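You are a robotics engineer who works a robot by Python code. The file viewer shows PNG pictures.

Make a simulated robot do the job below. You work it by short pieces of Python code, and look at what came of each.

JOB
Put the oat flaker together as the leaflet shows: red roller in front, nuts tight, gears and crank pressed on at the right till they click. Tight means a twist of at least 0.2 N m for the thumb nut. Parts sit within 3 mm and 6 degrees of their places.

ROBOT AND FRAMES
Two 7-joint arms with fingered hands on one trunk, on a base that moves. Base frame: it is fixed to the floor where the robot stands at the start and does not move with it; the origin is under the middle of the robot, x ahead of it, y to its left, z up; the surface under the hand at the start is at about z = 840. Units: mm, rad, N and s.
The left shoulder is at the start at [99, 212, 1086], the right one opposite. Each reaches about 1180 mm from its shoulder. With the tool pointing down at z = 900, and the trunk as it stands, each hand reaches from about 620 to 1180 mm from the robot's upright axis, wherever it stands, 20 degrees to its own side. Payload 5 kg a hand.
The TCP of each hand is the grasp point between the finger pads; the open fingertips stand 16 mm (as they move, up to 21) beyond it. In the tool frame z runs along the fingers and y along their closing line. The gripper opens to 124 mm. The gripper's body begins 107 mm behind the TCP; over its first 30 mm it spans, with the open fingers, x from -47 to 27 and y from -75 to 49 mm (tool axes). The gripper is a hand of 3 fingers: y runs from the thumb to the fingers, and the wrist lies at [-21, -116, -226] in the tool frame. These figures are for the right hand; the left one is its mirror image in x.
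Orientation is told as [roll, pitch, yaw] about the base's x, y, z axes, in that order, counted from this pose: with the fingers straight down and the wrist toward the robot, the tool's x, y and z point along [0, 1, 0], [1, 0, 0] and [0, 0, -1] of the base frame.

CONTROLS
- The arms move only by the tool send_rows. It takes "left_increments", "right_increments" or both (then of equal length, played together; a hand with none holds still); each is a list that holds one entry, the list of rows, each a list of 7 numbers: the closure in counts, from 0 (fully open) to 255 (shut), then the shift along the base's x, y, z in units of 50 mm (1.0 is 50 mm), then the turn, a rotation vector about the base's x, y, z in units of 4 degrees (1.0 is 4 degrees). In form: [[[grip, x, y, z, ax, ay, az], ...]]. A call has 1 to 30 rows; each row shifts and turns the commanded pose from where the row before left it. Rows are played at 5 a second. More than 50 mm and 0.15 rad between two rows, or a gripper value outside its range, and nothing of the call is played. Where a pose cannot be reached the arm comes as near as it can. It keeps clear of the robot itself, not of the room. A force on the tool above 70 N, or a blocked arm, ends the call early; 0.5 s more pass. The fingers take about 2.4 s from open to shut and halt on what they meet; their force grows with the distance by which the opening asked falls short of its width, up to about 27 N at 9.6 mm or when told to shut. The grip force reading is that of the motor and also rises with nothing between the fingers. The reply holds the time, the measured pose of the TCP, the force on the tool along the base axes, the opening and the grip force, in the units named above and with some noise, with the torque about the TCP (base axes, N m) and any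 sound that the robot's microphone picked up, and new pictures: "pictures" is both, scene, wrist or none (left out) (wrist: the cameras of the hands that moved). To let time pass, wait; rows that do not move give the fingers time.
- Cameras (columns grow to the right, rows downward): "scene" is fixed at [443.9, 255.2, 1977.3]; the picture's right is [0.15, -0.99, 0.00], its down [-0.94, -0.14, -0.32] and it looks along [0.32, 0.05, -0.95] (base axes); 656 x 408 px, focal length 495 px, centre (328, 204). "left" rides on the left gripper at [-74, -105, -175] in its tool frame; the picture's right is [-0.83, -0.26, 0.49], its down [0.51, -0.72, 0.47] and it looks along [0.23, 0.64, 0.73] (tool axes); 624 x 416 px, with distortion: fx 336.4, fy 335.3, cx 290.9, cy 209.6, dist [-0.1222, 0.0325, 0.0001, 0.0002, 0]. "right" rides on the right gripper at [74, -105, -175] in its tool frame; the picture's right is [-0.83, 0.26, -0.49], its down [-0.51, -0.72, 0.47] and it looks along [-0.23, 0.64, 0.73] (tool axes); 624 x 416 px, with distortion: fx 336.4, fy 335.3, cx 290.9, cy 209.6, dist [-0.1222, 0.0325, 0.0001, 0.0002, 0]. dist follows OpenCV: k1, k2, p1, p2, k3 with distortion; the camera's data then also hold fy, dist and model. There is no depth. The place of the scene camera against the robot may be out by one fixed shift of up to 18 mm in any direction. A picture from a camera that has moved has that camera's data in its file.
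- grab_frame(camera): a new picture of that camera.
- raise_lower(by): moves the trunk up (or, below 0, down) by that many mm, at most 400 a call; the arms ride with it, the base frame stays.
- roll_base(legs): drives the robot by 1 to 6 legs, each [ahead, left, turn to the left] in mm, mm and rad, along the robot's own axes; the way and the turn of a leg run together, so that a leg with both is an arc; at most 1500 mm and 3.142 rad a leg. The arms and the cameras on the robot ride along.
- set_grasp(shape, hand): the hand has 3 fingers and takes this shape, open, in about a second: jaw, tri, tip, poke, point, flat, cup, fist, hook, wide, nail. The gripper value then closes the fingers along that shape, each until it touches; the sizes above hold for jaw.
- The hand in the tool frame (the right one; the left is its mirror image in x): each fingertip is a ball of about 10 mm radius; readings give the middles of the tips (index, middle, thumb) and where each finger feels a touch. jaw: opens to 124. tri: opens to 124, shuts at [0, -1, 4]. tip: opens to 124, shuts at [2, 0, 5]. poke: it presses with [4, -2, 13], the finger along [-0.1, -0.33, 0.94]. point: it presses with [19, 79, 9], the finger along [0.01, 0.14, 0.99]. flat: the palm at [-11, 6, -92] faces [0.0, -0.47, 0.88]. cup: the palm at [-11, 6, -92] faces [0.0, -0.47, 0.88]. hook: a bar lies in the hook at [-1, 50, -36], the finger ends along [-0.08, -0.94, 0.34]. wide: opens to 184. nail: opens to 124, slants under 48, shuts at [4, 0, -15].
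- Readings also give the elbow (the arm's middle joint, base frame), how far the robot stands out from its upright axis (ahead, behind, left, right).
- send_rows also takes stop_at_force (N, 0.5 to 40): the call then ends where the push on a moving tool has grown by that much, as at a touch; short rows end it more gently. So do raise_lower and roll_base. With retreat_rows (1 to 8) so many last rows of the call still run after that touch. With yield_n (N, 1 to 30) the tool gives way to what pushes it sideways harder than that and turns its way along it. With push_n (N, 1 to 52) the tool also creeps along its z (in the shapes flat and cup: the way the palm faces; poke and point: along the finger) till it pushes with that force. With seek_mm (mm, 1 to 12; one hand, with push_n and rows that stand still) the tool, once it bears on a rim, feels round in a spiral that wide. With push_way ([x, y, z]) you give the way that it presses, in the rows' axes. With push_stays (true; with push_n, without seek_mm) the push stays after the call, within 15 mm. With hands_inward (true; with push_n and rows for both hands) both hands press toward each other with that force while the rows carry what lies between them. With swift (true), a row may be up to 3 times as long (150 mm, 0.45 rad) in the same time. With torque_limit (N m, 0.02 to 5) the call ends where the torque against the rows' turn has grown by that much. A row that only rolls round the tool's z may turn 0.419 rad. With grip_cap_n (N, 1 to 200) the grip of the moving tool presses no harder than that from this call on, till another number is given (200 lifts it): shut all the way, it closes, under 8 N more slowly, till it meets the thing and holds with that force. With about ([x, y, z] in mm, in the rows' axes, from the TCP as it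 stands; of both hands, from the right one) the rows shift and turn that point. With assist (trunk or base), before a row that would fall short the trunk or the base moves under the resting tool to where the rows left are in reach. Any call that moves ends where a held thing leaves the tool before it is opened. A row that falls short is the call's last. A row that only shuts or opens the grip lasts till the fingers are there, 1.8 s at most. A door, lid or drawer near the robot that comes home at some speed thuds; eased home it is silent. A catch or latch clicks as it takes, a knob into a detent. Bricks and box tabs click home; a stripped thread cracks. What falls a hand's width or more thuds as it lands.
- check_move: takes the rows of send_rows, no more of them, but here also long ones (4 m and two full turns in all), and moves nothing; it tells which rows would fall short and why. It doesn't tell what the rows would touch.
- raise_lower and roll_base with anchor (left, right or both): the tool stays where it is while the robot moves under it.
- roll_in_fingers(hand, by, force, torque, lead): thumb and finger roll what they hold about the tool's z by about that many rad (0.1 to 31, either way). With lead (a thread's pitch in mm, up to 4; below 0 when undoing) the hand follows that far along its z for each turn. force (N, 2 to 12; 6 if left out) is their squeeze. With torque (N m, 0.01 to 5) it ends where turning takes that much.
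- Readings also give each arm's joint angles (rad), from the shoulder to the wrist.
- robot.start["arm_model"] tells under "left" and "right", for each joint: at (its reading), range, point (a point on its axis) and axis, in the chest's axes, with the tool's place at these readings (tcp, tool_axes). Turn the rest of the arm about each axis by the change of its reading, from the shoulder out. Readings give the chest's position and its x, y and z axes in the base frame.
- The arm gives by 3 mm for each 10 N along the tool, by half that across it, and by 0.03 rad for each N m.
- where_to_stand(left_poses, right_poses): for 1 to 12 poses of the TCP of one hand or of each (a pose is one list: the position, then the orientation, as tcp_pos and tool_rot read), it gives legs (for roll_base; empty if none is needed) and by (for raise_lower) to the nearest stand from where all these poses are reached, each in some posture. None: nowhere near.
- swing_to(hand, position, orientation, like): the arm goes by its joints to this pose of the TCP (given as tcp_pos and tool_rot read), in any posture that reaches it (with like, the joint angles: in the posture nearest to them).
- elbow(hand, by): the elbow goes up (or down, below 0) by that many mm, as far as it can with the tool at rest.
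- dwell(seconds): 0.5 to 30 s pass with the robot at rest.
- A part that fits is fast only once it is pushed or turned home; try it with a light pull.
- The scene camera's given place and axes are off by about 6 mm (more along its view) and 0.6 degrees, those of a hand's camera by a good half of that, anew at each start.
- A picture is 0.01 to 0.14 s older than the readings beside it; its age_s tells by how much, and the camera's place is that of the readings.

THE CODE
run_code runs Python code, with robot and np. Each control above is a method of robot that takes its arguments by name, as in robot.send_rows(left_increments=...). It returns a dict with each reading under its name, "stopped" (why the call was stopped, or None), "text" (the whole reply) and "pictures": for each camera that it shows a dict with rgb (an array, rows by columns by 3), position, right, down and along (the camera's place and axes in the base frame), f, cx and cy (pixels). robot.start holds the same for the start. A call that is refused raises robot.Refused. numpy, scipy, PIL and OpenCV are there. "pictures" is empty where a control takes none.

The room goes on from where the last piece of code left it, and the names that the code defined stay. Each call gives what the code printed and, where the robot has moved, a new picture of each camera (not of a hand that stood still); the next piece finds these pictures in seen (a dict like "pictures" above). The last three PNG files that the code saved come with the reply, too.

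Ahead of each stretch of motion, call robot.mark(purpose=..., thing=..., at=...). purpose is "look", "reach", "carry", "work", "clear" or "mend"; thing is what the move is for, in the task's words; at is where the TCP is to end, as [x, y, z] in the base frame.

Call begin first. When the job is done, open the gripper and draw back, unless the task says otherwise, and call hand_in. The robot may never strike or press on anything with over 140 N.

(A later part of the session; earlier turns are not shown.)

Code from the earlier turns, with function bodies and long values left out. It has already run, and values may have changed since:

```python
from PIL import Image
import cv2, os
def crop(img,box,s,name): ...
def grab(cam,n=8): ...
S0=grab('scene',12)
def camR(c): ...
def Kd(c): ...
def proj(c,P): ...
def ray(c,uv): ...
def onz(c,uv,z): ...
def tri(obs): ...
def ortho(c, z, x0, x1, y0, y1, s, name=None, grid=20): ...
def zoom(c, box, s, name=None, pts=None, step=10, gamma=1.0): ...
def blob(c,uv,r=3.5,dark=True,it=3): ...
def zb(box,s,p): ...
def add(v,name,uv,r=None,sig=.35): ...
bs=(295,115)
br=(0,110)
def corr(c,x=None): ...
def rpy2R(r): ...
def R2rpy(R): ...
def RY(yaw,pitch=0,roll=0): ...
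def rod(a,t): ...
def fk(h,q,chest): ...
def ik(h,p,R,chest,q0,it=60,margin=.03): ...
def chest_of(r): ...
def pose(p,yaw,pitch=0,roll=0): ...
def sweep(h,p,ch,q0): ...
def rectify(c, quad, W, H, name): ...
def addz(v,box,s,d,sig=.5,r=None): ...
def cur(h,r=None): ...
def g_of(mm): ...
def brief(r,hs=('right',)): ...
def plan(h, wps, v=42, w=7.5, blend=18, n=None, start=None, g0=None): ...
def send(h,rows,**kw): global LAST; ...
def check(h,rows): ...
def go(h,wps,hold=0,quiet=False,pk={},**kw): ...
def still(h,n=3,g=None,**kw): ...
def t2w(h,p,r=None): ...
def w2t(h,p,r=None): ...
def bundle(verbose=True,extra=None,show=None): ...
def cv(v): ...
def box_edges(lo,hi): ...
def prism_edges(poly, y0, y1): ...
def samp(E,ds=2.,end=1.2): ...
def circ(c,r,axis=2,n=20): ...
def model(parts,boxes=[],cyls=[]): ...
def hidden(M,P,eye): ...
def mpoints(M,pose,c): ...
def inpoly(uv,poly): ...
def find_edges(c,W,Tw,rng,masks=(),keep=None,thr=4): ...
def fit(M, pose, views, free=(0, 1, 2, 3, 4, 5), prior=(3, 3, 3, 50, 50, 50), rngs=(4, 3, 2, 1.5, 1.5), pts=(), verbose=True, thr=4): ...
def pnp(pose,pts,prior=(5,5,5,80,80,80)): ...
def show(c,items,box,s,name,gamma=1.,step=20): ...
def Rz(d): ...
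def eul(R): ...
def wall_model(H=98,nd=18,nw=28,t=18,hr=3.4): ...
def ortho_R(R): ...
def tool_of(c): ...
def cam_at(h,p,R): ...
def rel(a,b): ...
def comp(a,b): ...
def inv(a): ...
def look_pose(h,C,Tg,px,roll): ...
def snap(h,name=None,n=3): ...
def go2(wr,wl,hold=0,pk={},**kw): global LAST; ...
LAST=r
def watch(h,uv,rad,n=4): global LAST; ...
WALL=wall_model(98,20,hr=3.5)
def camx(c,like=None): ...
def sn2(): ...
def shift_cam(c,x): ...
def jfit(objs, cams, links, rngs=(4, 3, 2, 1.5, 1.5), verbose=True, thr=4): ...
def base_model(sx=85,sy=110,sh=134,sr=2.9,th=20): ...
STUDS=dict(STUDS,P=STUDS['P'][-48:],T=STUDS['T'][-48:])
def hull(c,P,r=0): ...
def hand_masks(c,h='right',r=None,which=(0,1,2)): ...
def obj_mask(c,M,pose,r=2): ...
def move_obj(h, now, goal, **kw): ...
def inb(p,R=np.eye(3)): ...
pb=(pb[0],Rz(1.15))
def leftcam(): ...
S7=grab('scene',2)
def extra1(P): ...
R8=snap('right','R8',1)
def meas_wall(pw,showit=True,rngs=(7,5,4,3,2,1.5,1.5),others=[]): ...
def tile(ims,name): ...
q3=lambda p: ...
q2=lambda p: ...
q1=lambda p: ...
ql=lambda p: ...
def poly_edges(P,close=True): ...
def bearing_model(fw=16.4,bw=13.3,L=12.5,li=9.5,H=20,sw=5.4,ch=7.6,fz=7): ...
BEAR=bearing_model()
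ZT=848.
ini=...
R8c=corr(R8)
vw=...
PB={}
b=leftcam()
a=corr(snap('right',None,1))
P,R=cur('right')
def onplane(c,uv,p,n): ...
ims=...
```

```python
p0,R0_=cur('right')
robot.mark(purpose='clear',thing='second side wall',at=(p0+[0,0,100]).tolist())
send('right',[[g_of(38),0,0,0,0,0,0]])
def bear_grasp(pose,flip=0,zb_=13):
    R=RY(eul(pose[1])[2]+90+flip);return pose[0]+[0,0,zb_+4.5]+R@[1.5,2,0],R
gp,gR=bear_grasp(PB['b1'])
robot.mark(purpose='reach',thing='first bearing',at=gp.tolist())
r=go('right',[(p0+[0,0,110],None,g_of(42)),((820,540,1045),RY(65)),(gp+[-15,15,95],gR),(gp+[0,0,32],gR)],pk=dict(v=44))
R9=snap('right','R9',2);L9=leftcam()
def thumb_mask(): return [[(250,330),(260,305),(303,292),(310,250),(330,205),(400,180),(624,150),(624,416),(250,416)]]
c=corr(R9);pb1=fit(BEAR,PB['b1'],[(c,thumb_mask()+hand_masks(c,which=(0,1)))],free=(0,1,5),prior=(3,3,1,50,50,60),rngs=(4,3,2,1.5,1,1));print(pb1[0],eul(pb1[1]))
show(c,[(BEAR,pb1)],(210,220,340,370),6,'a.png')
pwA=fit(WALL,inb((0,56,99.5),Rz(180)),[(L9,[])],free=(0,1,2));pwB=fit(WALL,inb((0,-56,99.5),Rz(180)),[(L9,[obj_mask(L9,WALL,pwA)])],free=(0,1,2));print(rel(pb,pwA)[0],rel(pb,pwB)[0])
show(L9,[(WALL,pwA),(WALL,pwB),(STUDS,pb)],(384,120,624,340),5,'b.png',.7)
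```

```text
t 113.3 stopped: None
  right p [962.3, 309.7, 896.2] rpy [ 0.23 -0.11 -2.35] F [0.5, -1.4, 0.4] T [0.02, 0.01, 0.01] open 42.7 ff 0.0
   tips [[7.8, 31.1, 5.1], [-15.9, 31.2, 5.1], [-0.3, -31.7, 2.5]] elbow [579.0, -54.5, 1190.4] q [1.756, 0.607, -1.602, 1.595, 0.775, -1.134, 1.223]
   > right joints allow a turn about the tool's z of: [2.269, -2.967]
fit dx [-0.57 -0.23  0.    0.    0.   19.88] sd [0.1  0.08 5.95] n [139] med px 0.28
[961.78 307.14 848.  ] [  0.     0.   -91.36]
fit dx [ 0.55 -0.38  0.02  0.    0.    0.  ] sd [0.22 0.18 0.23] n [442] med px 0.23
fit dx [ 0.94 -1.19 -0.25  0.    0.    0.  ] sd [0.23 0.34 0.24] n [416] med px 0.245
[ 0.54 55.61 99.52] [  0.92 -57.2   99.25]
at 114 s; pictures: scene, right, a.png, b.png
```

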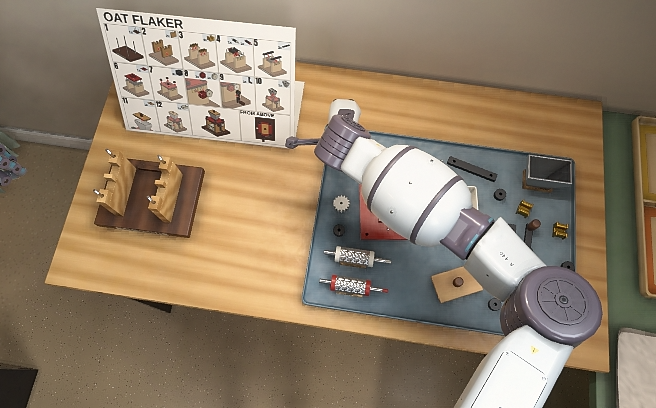

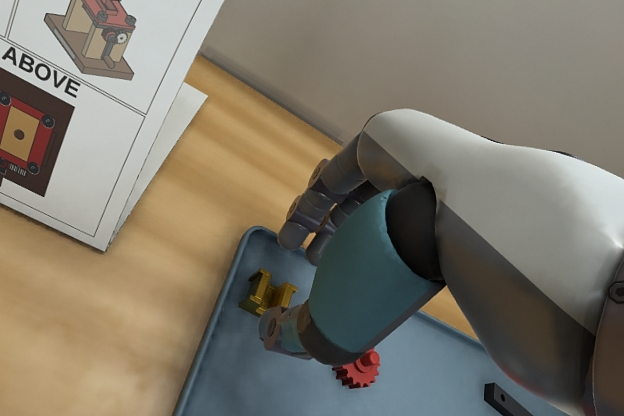

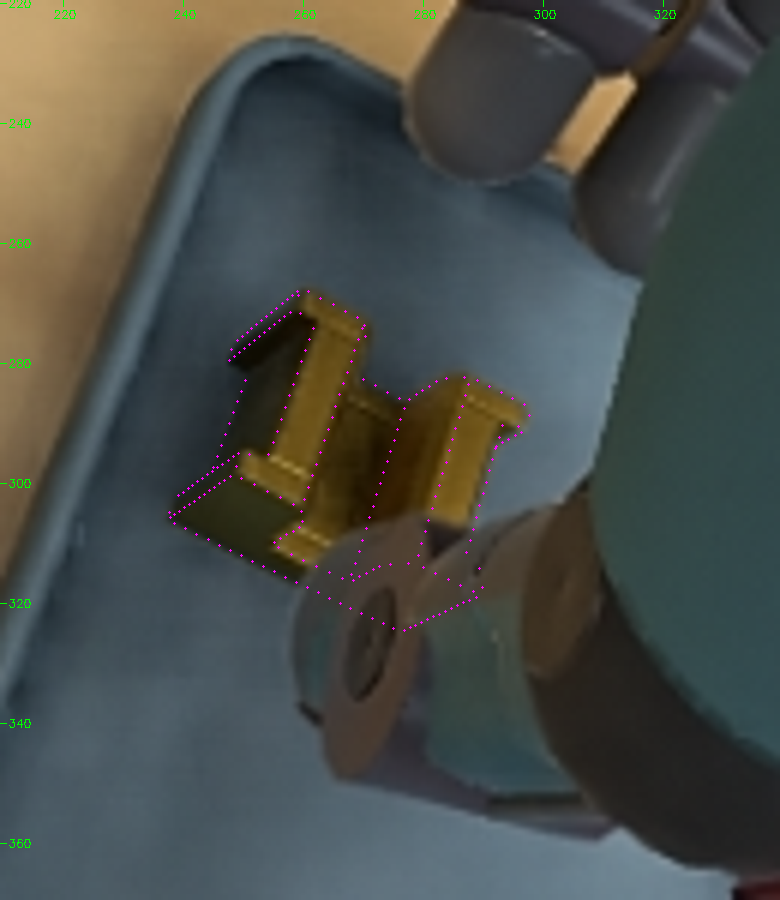

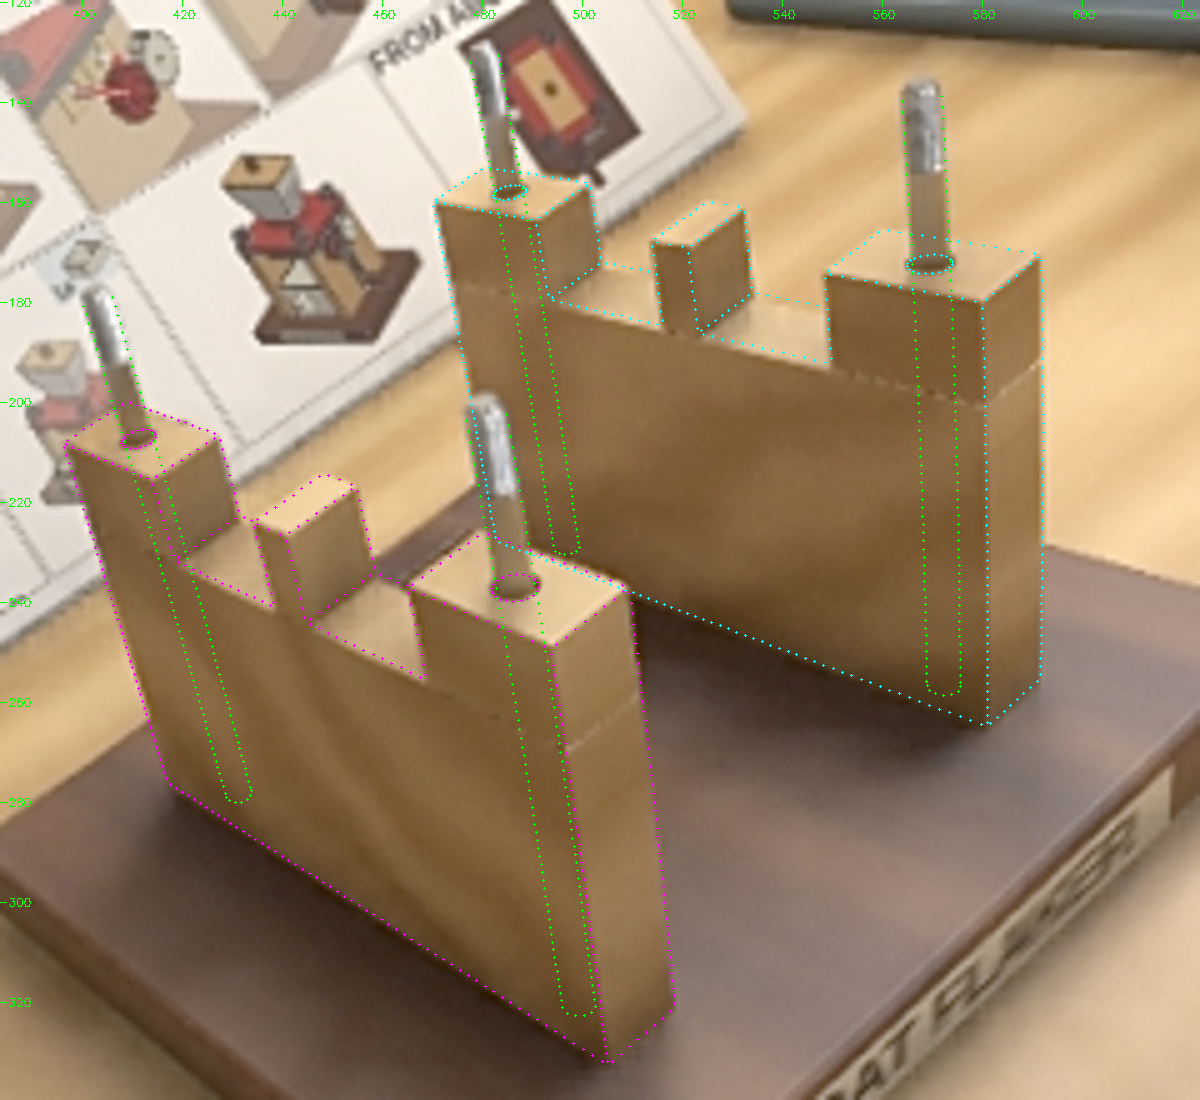

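```python
gp,gR=bear_grasp((pb1[0],Rz(-92)))
r=go('right',[(gp,gR,g_of(38))],pk=dict(n=3),quiet=True)
r=send('right',[[255,0,0,0,0,0,0]],grip_cap_n=9); brief(r)
R10=snap('right','R10',1);c=corr(R10)
TM=[[(258,300),(272,283),(306,281),(310,250),(330,205),(400,180),(624,150),(624,416),(300,345),(260,335)]]
q=fit(BEAR,pb1,[(c,TM)],prior=(3,3,1,30,30,60),rngs=(5,4,3,2,1.5,1,1));print(q[0],eul(q[1]),rel(cur('right'),q)[0])
show(c,[(BEAR,q)],(230,220,340,340),8,'a.png',.7)
```

```text
t 118.9 stopped: None
  right p [965.4, 307.7, 866.9] rpy [-0.29 -0.23 -2.29] F [-0.2, -0.9, -0.1] T [0.0, 0.0, -0.05] open 19.5 ff 8.8
   tips [[8.7, 17.2, 5.1], [-15.2, 17.9, 5.7], [0.8, -22.2, 3.3]] elbow [577.9, -47.6, 1179.2] q [1.717, 0.595, -1.606, 1.564, 0.737, -1.108, 1.227]
   > left_mean force: [0.22, -0.12, 0.02]
   > right_mean force: [0.15, -0.19, 0.2]
   > right_touch: [[7.9, 10.4, 5.3], [-15.0, 10.0, 4.8], [-0.3, -14.4, 3.0]]
   > right joints allow a turn about the tool's z of: [2.618, -2.618]
fit dx [ 1.58  0.1  -0.5  18.99 40.64  6.44] sd [ 0.66  0.41  1.    8.49 17.85  6.06] n [108] med px 0.13
[963.37 307.24 847.5 ] [ -2.35   1.04 -91.01] [-0.45 -2.09 19.39]
at 119 s; pictures: scene, right, a.png
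```

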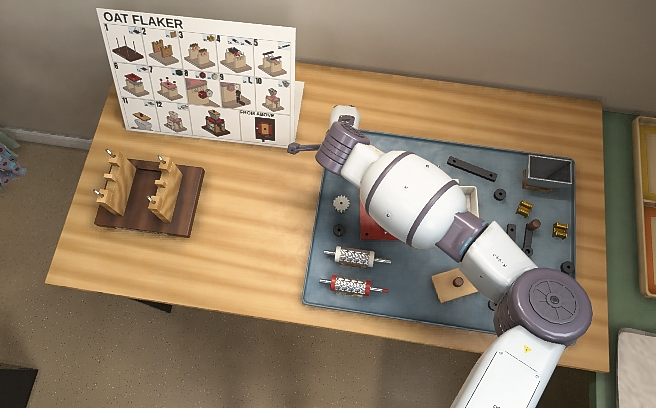

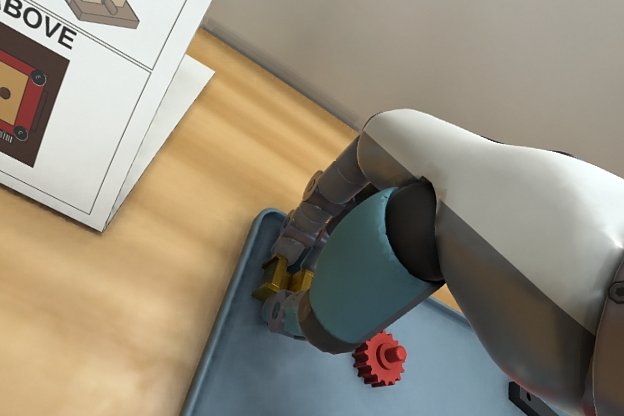

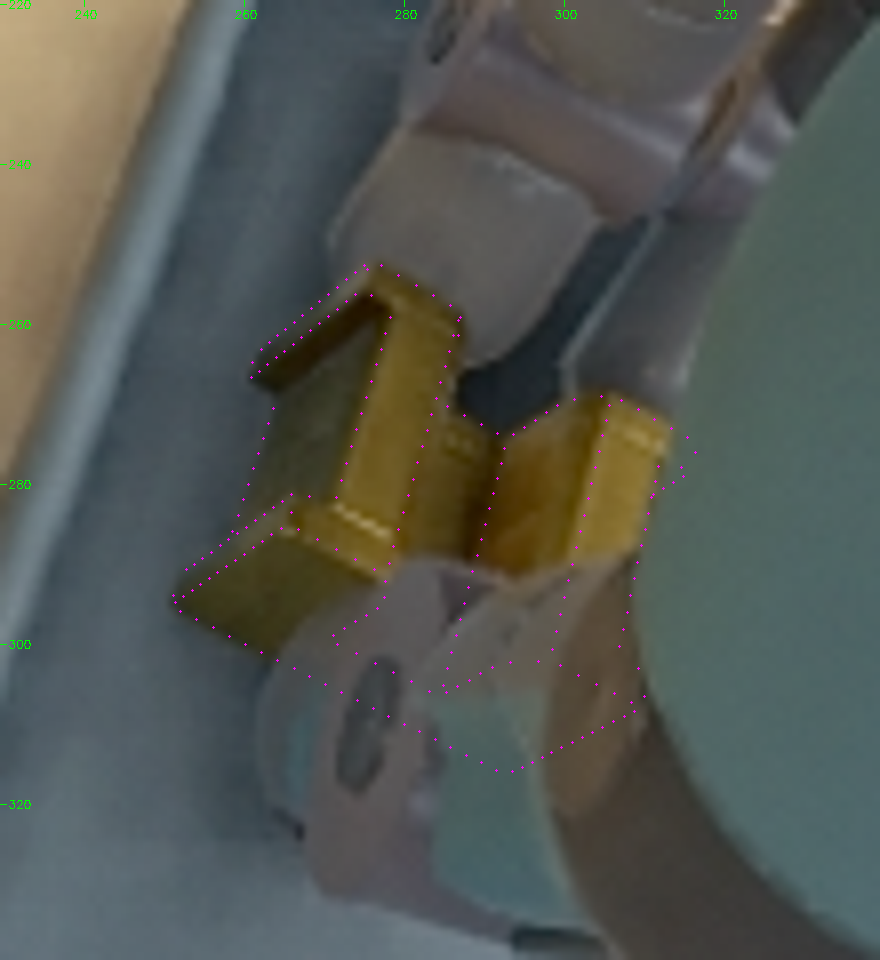

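```python
INH=rel(cur('right'),(q[0],Rz(-91.3)))
pwB=inb((0.3,-56.3,99.4),Rz(180))
def carry_to(goal,INH,via,lift=60,over=45,v=44,g=255,hold=1,**kw):
    tp,tR=comp(goal,inv(INH));p0,R0=cur('right')
    w=[(p0+[0,0,lift],None,g)]+via+[(tp+[0,-12,over],tR),(tp,tR)]
    return go('right',w,pk=dict(v=v,blend=14),hold=hold,**kw)
FIXED=[(WALL,pwA),(WALL,pwB)]
def meas(M,pose,boxL,prior=(4,4,4,30,30,50),maskR=None,rngs=(5,4,3,2,1.5,1,1),boxR=(190,190,370,370),extraL=[],useL=True,names=('a.png','b.png'),which=(0,1,2)):
    a=corr(snap('right',None,1));b=leftcam();maskR=TM if maskR is None else maskR
    objs=[(M,pose,list(prior)),(STUDS,pb,[0]*6)]+[(m,p,[0]*6) for m,p in FIXED]
    def occ(c,i):   # hulls of fixed things nearer to the camera than object i
        d=lambda p:np.linalg.norm(p[0][:2]-c['position'][:2])
        return [obj_mask(c,m,p,1.5) for m,p in FIXED if m is WALL and (i==1 or d(p)<d(objs[i][1])-30)]
    L=[(0,0,maskR)]+([(0,1,hand_masks(b,which=which)+occ(b,0)+extraL)] if useL else [])
    for i in range(1,len(objs)):
        L+=[(i,0,maskR+hand_masks(a,which=(0,1))+[obj_mask(a,M,pose,4)]+occ(a,i)),(i,1,hand_masks(b)+[obj_mask(b,M,pose,3)]+occ(b,i)+extraL)]
    O,C=jfit(objs,[(a,[1.5,1.5,1.5,3,3,3]),(b,[.3,.3,.3,.7,.7,.7])],L,rngs=rngs)
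    q=rel(pb,O[0]);print('in base',q[0],eul(q[1]))
    it=[(M,O[0])]+FIXED
    for c,box,nm in ((C[1],boxL,names[0]),(C[0],boxR,names[1])): show(c,it,box,min(10,900/(box[2]-box[0])),nm,.7)
    global CAMS;CAMS=C
    return O[0]
goal=inb((-17.6,55.7,99.5+9))
robot.mark(purpose='carry',thing='first bearing into the left front notch',at=(comp(inb((-17.6,55.7,79.5)),inv(INH))[0]).tolist())
r=carry_to(goal,INH,[((830,560,1040),RY(65))],over=42)
pq=meas(BEAR,comp(cur('right'),INH),(405,165,525,275))
```

```text
t 124.3 stopped: None
  right p [751.2, 786.2, 994.0] rpy [-0.52  0.   90.36] F [0.0, -0.5, -1.5] T [0.02, -0.01, -0.04] open 16.7 ff 8.9
   tips [[9.4, 17.8, 6.0], [-15.4, 19.0, 5.3], [-0.4, -21.5, 3.8]] elbow [650.0, 245.1, 1216.7] q [1.82, -0.042, -1.518, 1.344, 1.553, -0.962, -0.251]
   > right_touch: [[9.2, 10.5, 4.3], [-16.3, 10.4, 4.7], [1.8, -14.6, 4.0]]
   > right joints allow a turn about the tool's z of: [2.269, -1.222]
  obj [ -0.06  -1.37  -0.54 -12.79  -8.85 -11.14] sd [ 0.24  0.3   0.34 17.07 13.77 11.31]
  cam [-0.56  0.95 -0.75 -0.8   1.11  1.68] sd [0.58 0.56 0.92 2.06 2.32 2.49]
  cam [-0.01  0.1  -0.01  0.05  0.05  0.23] sd [0.21 0.21 0.24 0.59 0.52 0.61]
  n [109, 88, 15, 28, 215, 274, 0, 280] med px 0.17
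in base [-17.85  54.12 109.  ] [-0.97 -0.72 -0.44]
at 125 s; pictures: scene, right, a.png, b.png
```

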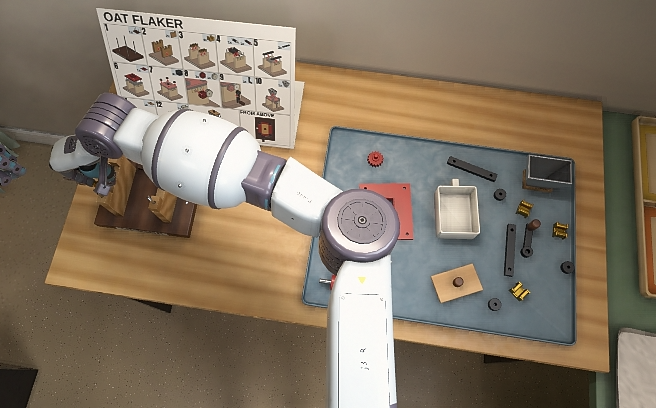

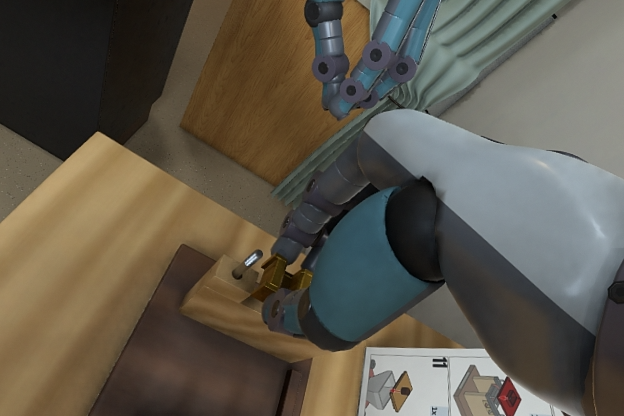

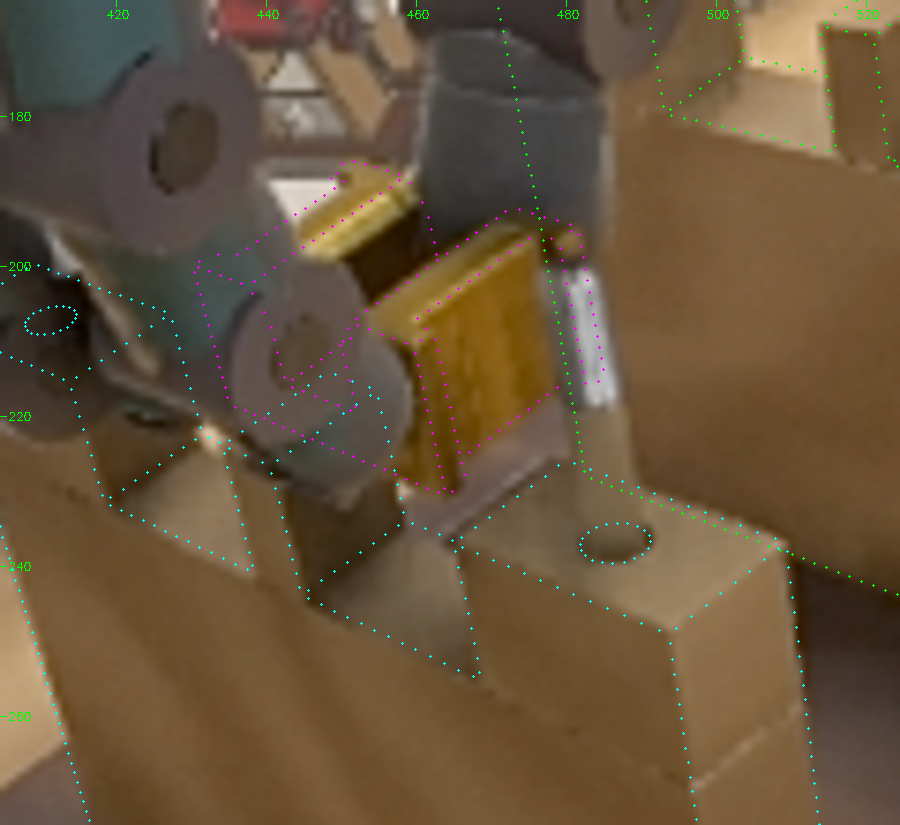

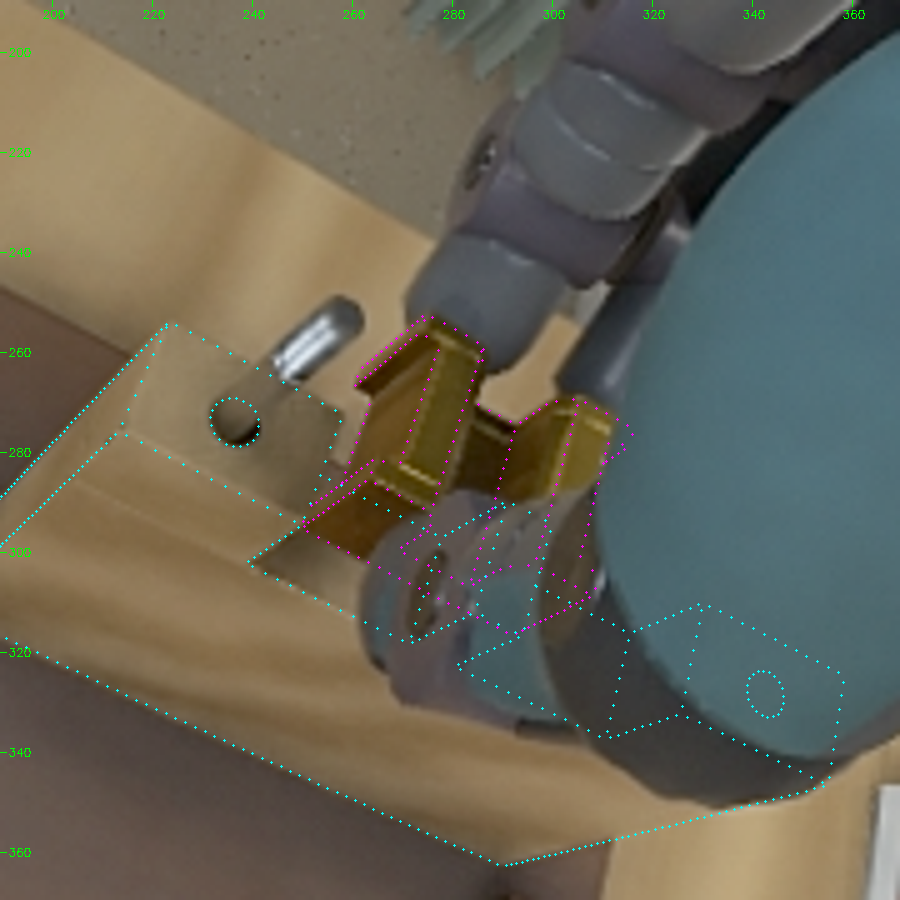

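```python
def lower_in(pq,goal,depth,F=4,n0=3,step=3,g=255,settle=1):
    t=move_obj('right',pq,goal);rows=plan('right',[t],n=n0)+[[g,0,0,0,0,0,0]]*settle
    k=int(np.ceil(depth/step));rows+=[[g,0,0,-depth/k/50,0,0,0]]*k
    ih=rel(cur('right'),pq)
    r=send('right',rows,stop_at_force=F);brief(r)
    e=comp(cur('right'),ih);print('  expected in base',rel(pb,e)[0]);return e
e=lower_in(pq,inb((-17.5,55.6,103)),26)
pq=meas(BEAR,e,(405,185,525,295))
```

```text
t 128.8 stopped: stopped in row 7 (right hand): the force on the tool changed by as much as was asked; the commanded pose now lies on the row's line, as far along as the tool got
  right p [751.2, 788.6, 985.4] rpy [ 0.29 -1.09 90.7 ] F [1.0, 0.5, -1.1] T [0.01, -0.03, -0.01] open 13.4 ff 8.9
   tips [[7.8, 14.8, 4.7], [-15.9, 16.4, 5.3], [0.0, -18.3, 2.9]] elbow [647.8, 247.3, 1206.8] q [1.805, -0.042, -1.518, 1.33, 1.569, -0.946, -0.278]
   > right_touch: [[7.8, 8.0, 4.1], [-16.3, 7.6, 4.5], [0.0, -16.6, 3.1]]
   > right joints allow a turn about the tool's z of: [2.269, -1.047]
   > stopped in row 7 (right hand): the force on the tool changed by as much as was asked; the commanded pose now lies on the row's line, as far along as the tool got
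  expected in base [-18.06  56.9  100.33]
  obj [ 1.57 -1.03 -1.47 -6.57  1.05 13.59] sd [ 0.25  0.32  0.39 19.32 15.8  11.27]
  cam [0.08 1.34 0.28 0.47 1.03 0.7 ] sd [0.57 0.52 0.83 2.01 2.19 2.35]
  cam [-0.16  0.19  0.04 -0.13 -0.22  0.36] sd [0.22 0.21 0.24 0.59 0.52 0.61]
  n [107, 58, 12, 27, 225, 250, 0, 284] med px 0.15
in base [-16.51  55.85  98.86] [-0.26  0.15  0.69]
at 130 s; pictures: scene, right, a.png, b.png
```

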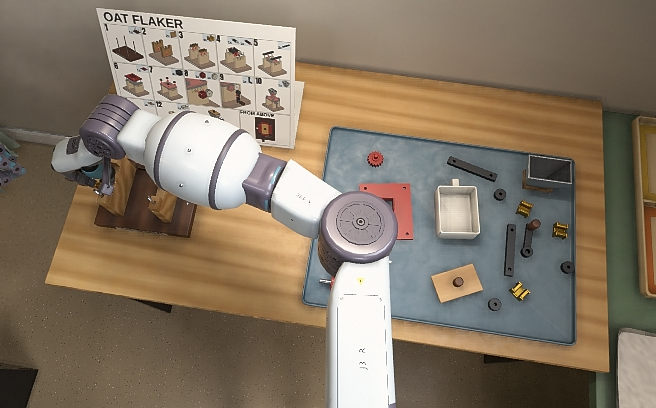

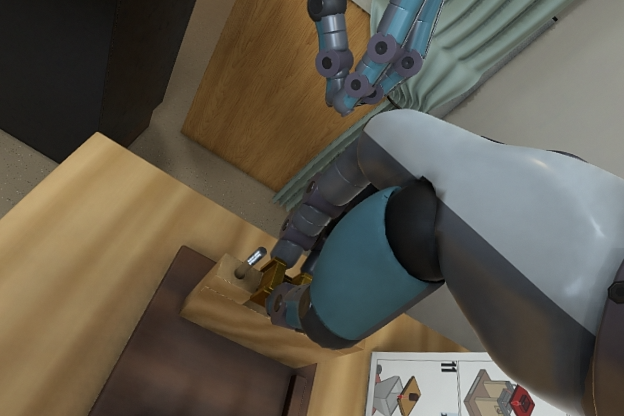

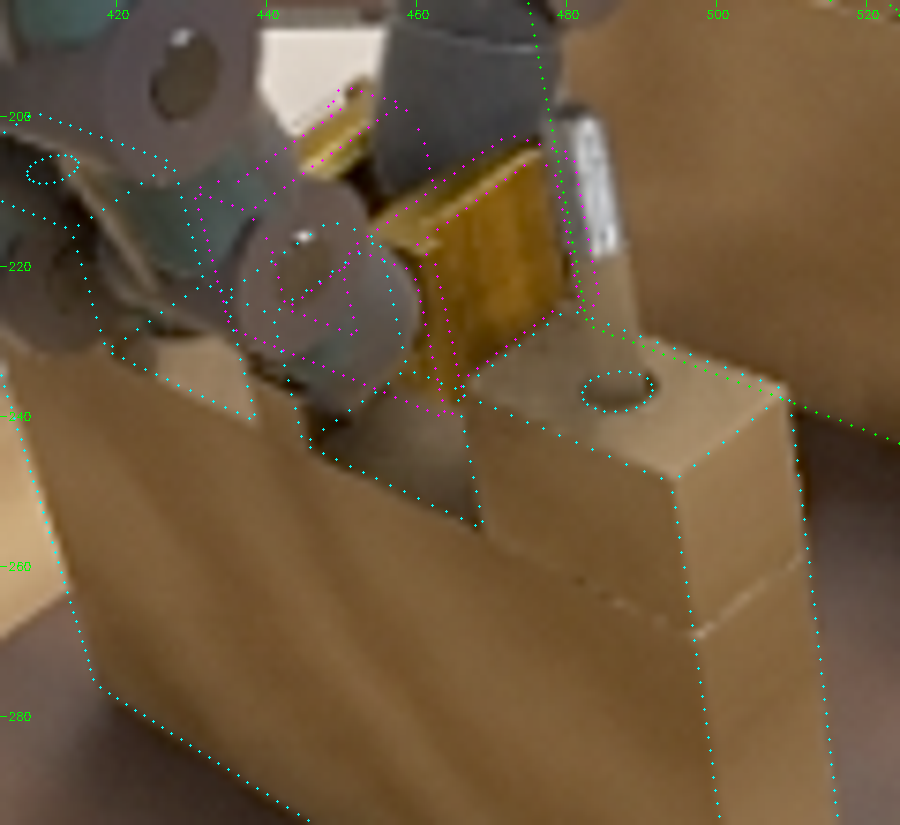

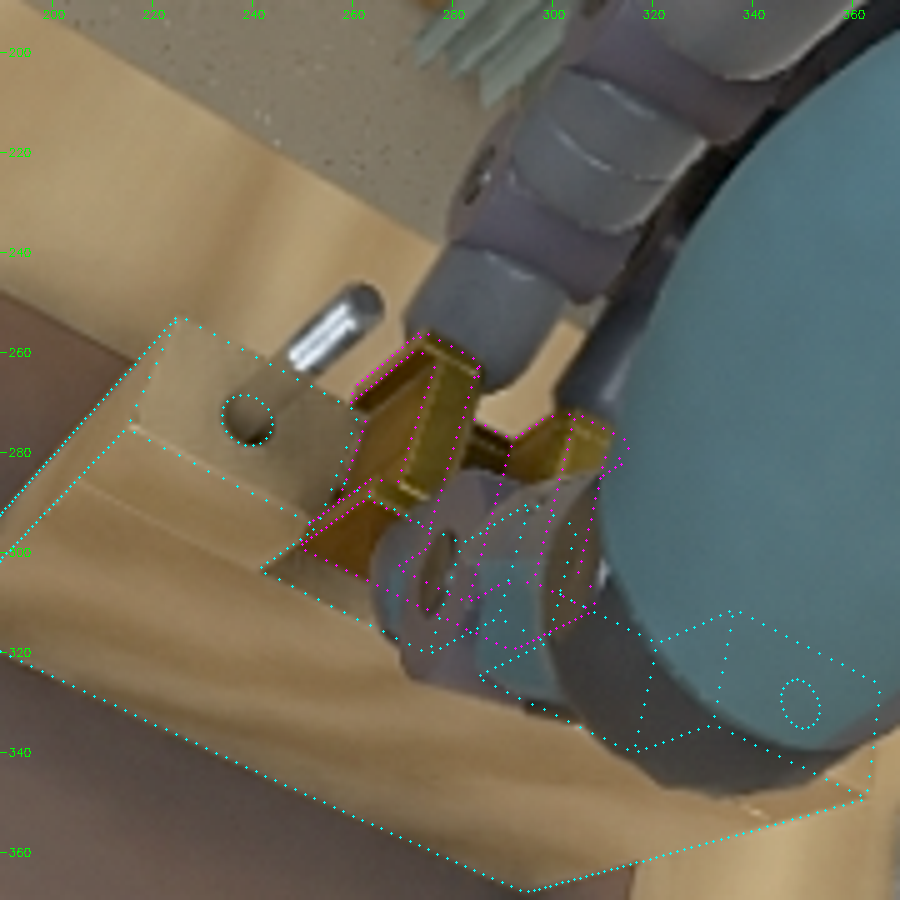

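```python
z0=cur('right')[0][2]
rows=[[255,-1.0/50,-.2/50,.3/50,0,0,0],[255,0,0,0,0,0,0]]+[[255,0,0,-2.5/50,0,0,0]]*9
ih=rel(cur('right'),pq)
r=send('right',rows,stop_at_force=4);brief(r)
pq=meas(BEAR,comp(cur('right'),ih),(405,185,525,295))
```

```text
t 134.1 stopped: None
  right p [750.3, 788.2, 964.1] rpy [ 0.29 -1.03 90.7 ] F [-0.5, 0.4, 0.8] T [0.02, 0.0, -0.02] open 15.1 ff 9.1
   tips [[9.1, 13.1, 5.0], [-15.4, 15.0, 4.1], [0.0, -17.5, 1.9]] elbow [646.1, 247.8, 1194.6] q [1.778, -0.045, -1.529, 1.325, 1.55, -0.93, -0.283]
   > right_touch: [[9.1, 7.2, 5.4], [-15.6, 6.7, 3.5], [-0.1, -17.2, 3.6]]
   > right joints allow a turn about the tool's z of: [2.269, -1.047]
  obj [ 0.18  0.37  1.45  5.5  -8.01  1.99] sd [ 0.4   0.4   0.5  22.52 17.52 13.44]
  cam [0.72 0.47 0.5  1.06 1.62 0.51] sd [0.58 0.54 0.88 2.2  2.33 2.49]
  cam [ 0.03  0.14  0.08 -0.    0.04  0.31] sd [0.24 0.21 0.25 0.6  0.53 0.63]
  n [70, 35, 0, 27, 182, 115, 0, 267] med px 0.14
in base [-17.23  55.81  79.01] [-0.01 -0.32  0.8 ]
at 135 s; pictures: scene, right, a.png, b.png
```

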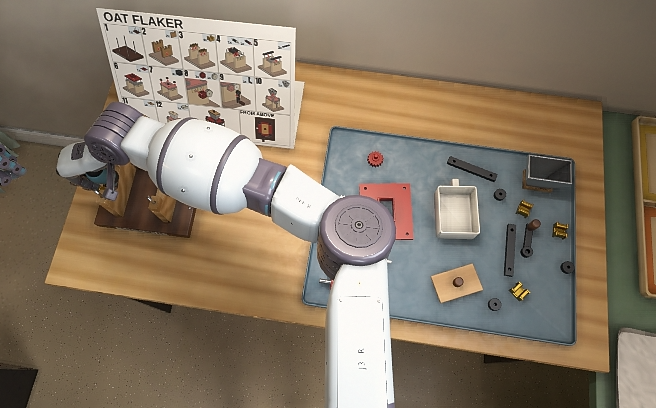

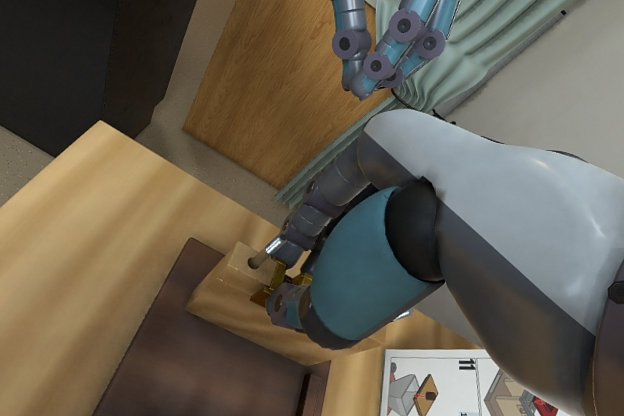

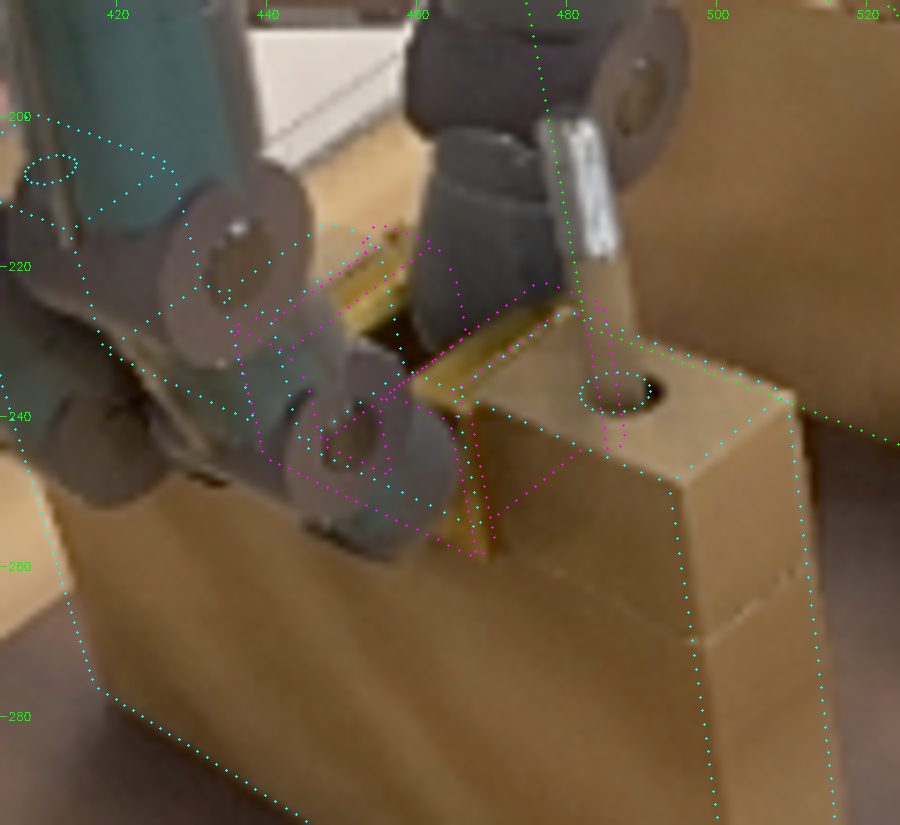

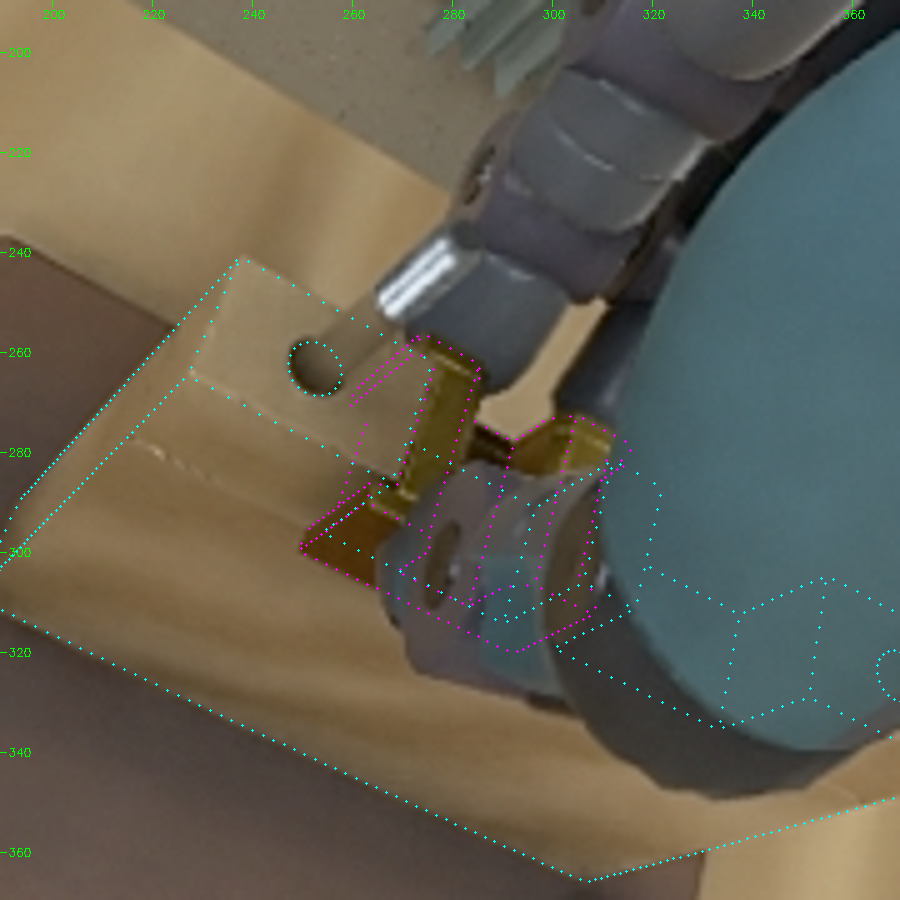

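```python
def release_and_reach(thing,gp,gR,via,opn=40,rise=75,hover=32,opn2=None,v=46,prev='bearing'):
    p0,R0=cur('right')
    robot.mark(purpose='clear',thing=prev,at=(p0+[0,0,rise]).tolist())
    r=send('right',[[g_of(opn),0,0,0,0,0,0]]);print('released',r['right_opening'],r['right_force'],r['stopped'])
    robot.mark(purpose='reach',thing=thing,at=gp.tolist())
    return go('right',[(p0+[0,0,rise],None,g_of(opn))]+via+[(gp+[0,12,hover+55],gR,g_of(opn2 or opn)),(gp+[0,0,hover],gR)],pk=dict(v=v,blend=14))
def refine_bear(k):
    c=corr(snap('right',None,1));q=fit(BEAR,PB[k],[(c,thumb_mask()+hand_masks(c,which=(0,1)))],free=(0,1,5),prior=(3,3,1,50,50,40),rngs=(4,3,2,1.5,1,1));print(q[0],eul(q[1]))
    show(c,[(BEAR,q)],(200,210,360,370),4,'a.png',.7);return q
def refit_walls(showit=True):
    global pwA,pwB,FIXED
    b=leftcam()
    P6=[.7,.7,.15,3,3,8]
    O,C=jfit([(WALL,inb((0,56,99.4),Rz(180)),P6),(WALL,inb((0,-56,99.4),Rz(180)),P6),(STUDS,pb,[0]*6)],[(b,[.3,.3,.3,.7,.7,.7])],[(0,0,[]),(1,0,[obj_mask(b,WALL,pwA)]),(2,0,[obj_mask(b,WALL,pwA),obj_mask(b,WALL,pwB)])],verbose=False)
    pwA,pwB=O[:2];FIXED=[(WALL,pwA),(WALL,pwB)]
    for w in (pwA,pwB): q=rel(pb,w);print('wall',q[0],eul(q[1]))
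    if showit: show(C[0],FIXED,(384,125,624,285),4.5,'b.png',.7)
gp,gR=bear_grasp(PB['b2'])
r=release_and_reach('second bearing',gp,gR,[((790,560,1045),RY(85))],hover=36)
q2_=refine_bear('b2');refit_walls()
```

```text
released 41.9 [-0.1, 0.5, 0.9] None
t 142.7 stopped: None
  right p [870.0, -136.5, 902.6] rpy [ 0.4   0.11 70.3 ] F [0.3, -0.3, -0.4] T [0.02, 0.03, 0.0] open 40.9 ff 0.1
   tips [[8.6, 28.6, 5.0], [-16.9, 29.2, 4.6], [-0.3, -31.1, 2.9]] elbow [417.3, -212.8, 1196.2] q [1.593, 1.077, -1.306, 1.093, 2.086, -1.258, -1.382]
   > right joints allow a turn about the tool's z of: [4.014, -1.745]
fit dx [ 0.   -0.4   0.    0.    0.   17.89] sd [0.1  0.1  4.87] n [150] med px 0.31
[ 871.01 -136.24  848.  ] [  0.     0.   -18.78]
wall [-0.76 55.5  99.39] [ -0.1   -0.13 179.75]
wall [  0.33 -56.48  99.44] [ -0.07  -0.07 179.75]
at 144 s; pictures: scene, right, a.png, b.png
```

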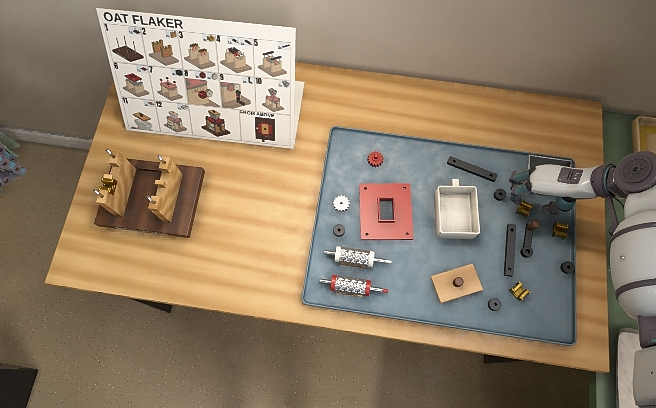

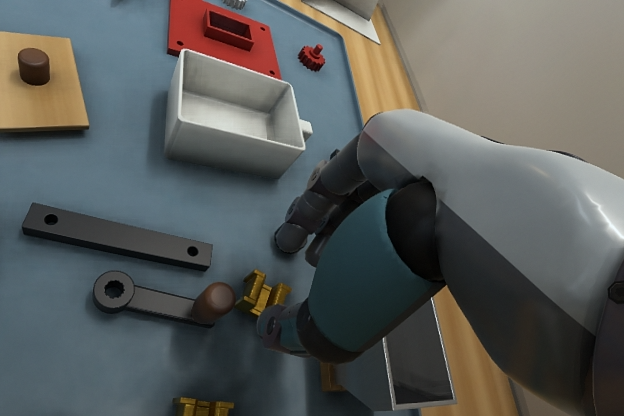

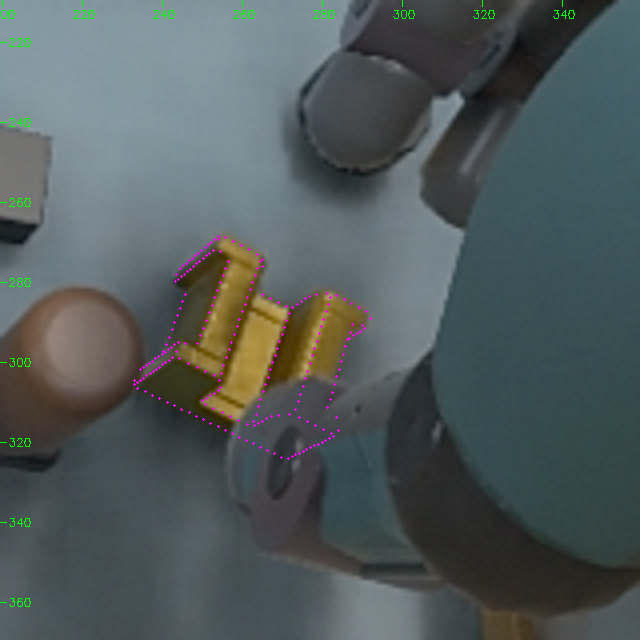

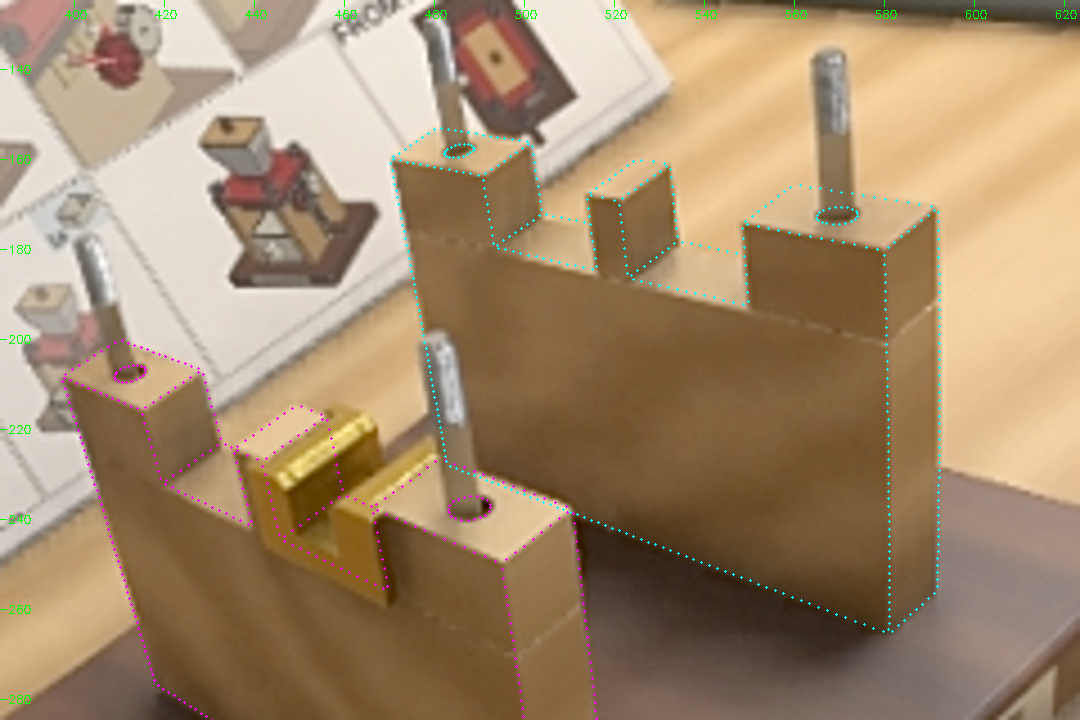

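```python
R11=snap('right','R11',3)
def grab_bear(q,flip=0,zb_=13,opn=36,cap=6,name=None):
    gp,gR=bear_grasp(q,flip,zb_)
    r=go('right',[(gp,gR,g_of(opn))],pk=dict(n=3),quiet=True);print('down',r['right_tcp_pos'],r['right_force'],r['stopped'])
    r=send('right',[[255,0,0,0,0,0,0]],grip_cap_n=cap); brief(r)
    c=corr(snap('right',name,1))
    q=(q[0],q[1]@Rz(flip))
    q=fit(BEAR,q,[(c,TM)],prior=(3,3,1,10,10,60),rngs=(5,4,3,2,1.5,1,1));ih=rel(cur('right'),q);print(q[0],eul(q[1]),'in hand',ih[0])
    show(c,[(BEAR,q)],(230,220,340,340),5,'c.png',.7)
    return ih
INH=grab_bear(q2_,name='R12')
assert 14<LAST['right_opening']<26
tgt=rel(pb,comp(pwA,(np.array([-18,0,0.]),Rz(180))));print(tgt[0],eul(tgt[1]))
robot.mark(purpose='carry',thing='second bearing into the left rear notch',at=(comp(inb(tgt[0]-[0,0,20]),inv(INH))[0]).tolist())
r=carry_to(inb(tgt[0]+[0,0,7],tgt[1]),INH,[((820,540,1040),RY(85))],lift=85,over=44)
pq=meas(BEAR,comp(cur('right'),INH),(385,155,505,265))
```

```text
down [869.9, -132.7, 863.8] [-0.4, -0.1, 0.3] None
t 149.2 stopped: None
  right p [869.6, -132.9, 863.8] rpy [-0.11 -0.11 70.87] F [0.1, -0.5, -0.1] T [0.03, 0.0, -0.01] open 22.2 ff 3.7
   tips [[9.7, 19.7, 5.2], [-16.1, 19.6, 5.0], [-0.2, -21.9, 3.0]] elbow [421.4, -209.5, 1178.7] q [1.536, 1.056, -1.292, 1.068, 2.089, -1.222, -1.429]
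   > left_mean force: [0.14, 0.2, 0.12]
   > right_mean force: [0.18, -0.16, -0.07]
   > right_touch: [[9.0, 11.2, 5.1], [-15.1, 10.2, 5.2], [1.7, -13.4, 2.7]]
   > right joints allow a turn about the tool's z of: [4.014, -1.745]
fit dx [ -0.57   0.77  -0.84 -36.47  29.47 -49.52] sd [ 0.95  0.84  1.68 16.01  9.64  6.78] n [90] med px 0.145
[ 870.44 -135.47  847.16] [ -2.54   0.86 -21.64] in hand [-1.6  -2.19 16.64]
[17.24 55.42 99.35] [ 0.1   0.13 -0.25]
t 155.7 stopped: None
  right p [788.2, 784.8, 988.8] rpy [-1.03 -2.41 93.45] F [-0.2, -0.5, -2.0] T [0.0, -0.02, 0.0] open 20.2 ff 5.9
   tips [[9.3, 18.7, 4.7], [-15.9, 17.7, 4.8], [0.1, -20.6, 3.0]] elbow [647.8, 250.8, 1204.7] q [1.792, -0.052, -1.484, 1.236, 1.632, -0.958, -0.449]
   > right_touch: [[9.5, 10.3, 3.6], [-15.3, 9.0, 4.9], [2.7, -15.3, 3.2]]
   > right joints allow a turn about the tool's z of: [2.443, -1.047]
  obj [-0.46 -1.98 -3.45 22.41 49.63 30.73] sd [ 0.24  0.3   0.32 20.33 14.8  12.73]
  cam [-1.87  1.53 -0.03 -0.4   2.11  1.34] sd [0.5  0.47 0.38 1.65 1.93 2.05]
  cam [-0.03  0.18  0.02 -0.22 -0.09  0.3 ] sd [0.21 0.2  0.23 0.56 0.5  0.58]
  n [99, 82, 22, 63, 215, 320, 19, 361] med px 0.18
in base [ 20.07  52.06 103.59] [1.16 2.85 1.58]
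at 156 s; pictures: scene, right, c.png, a.png, b.png
```

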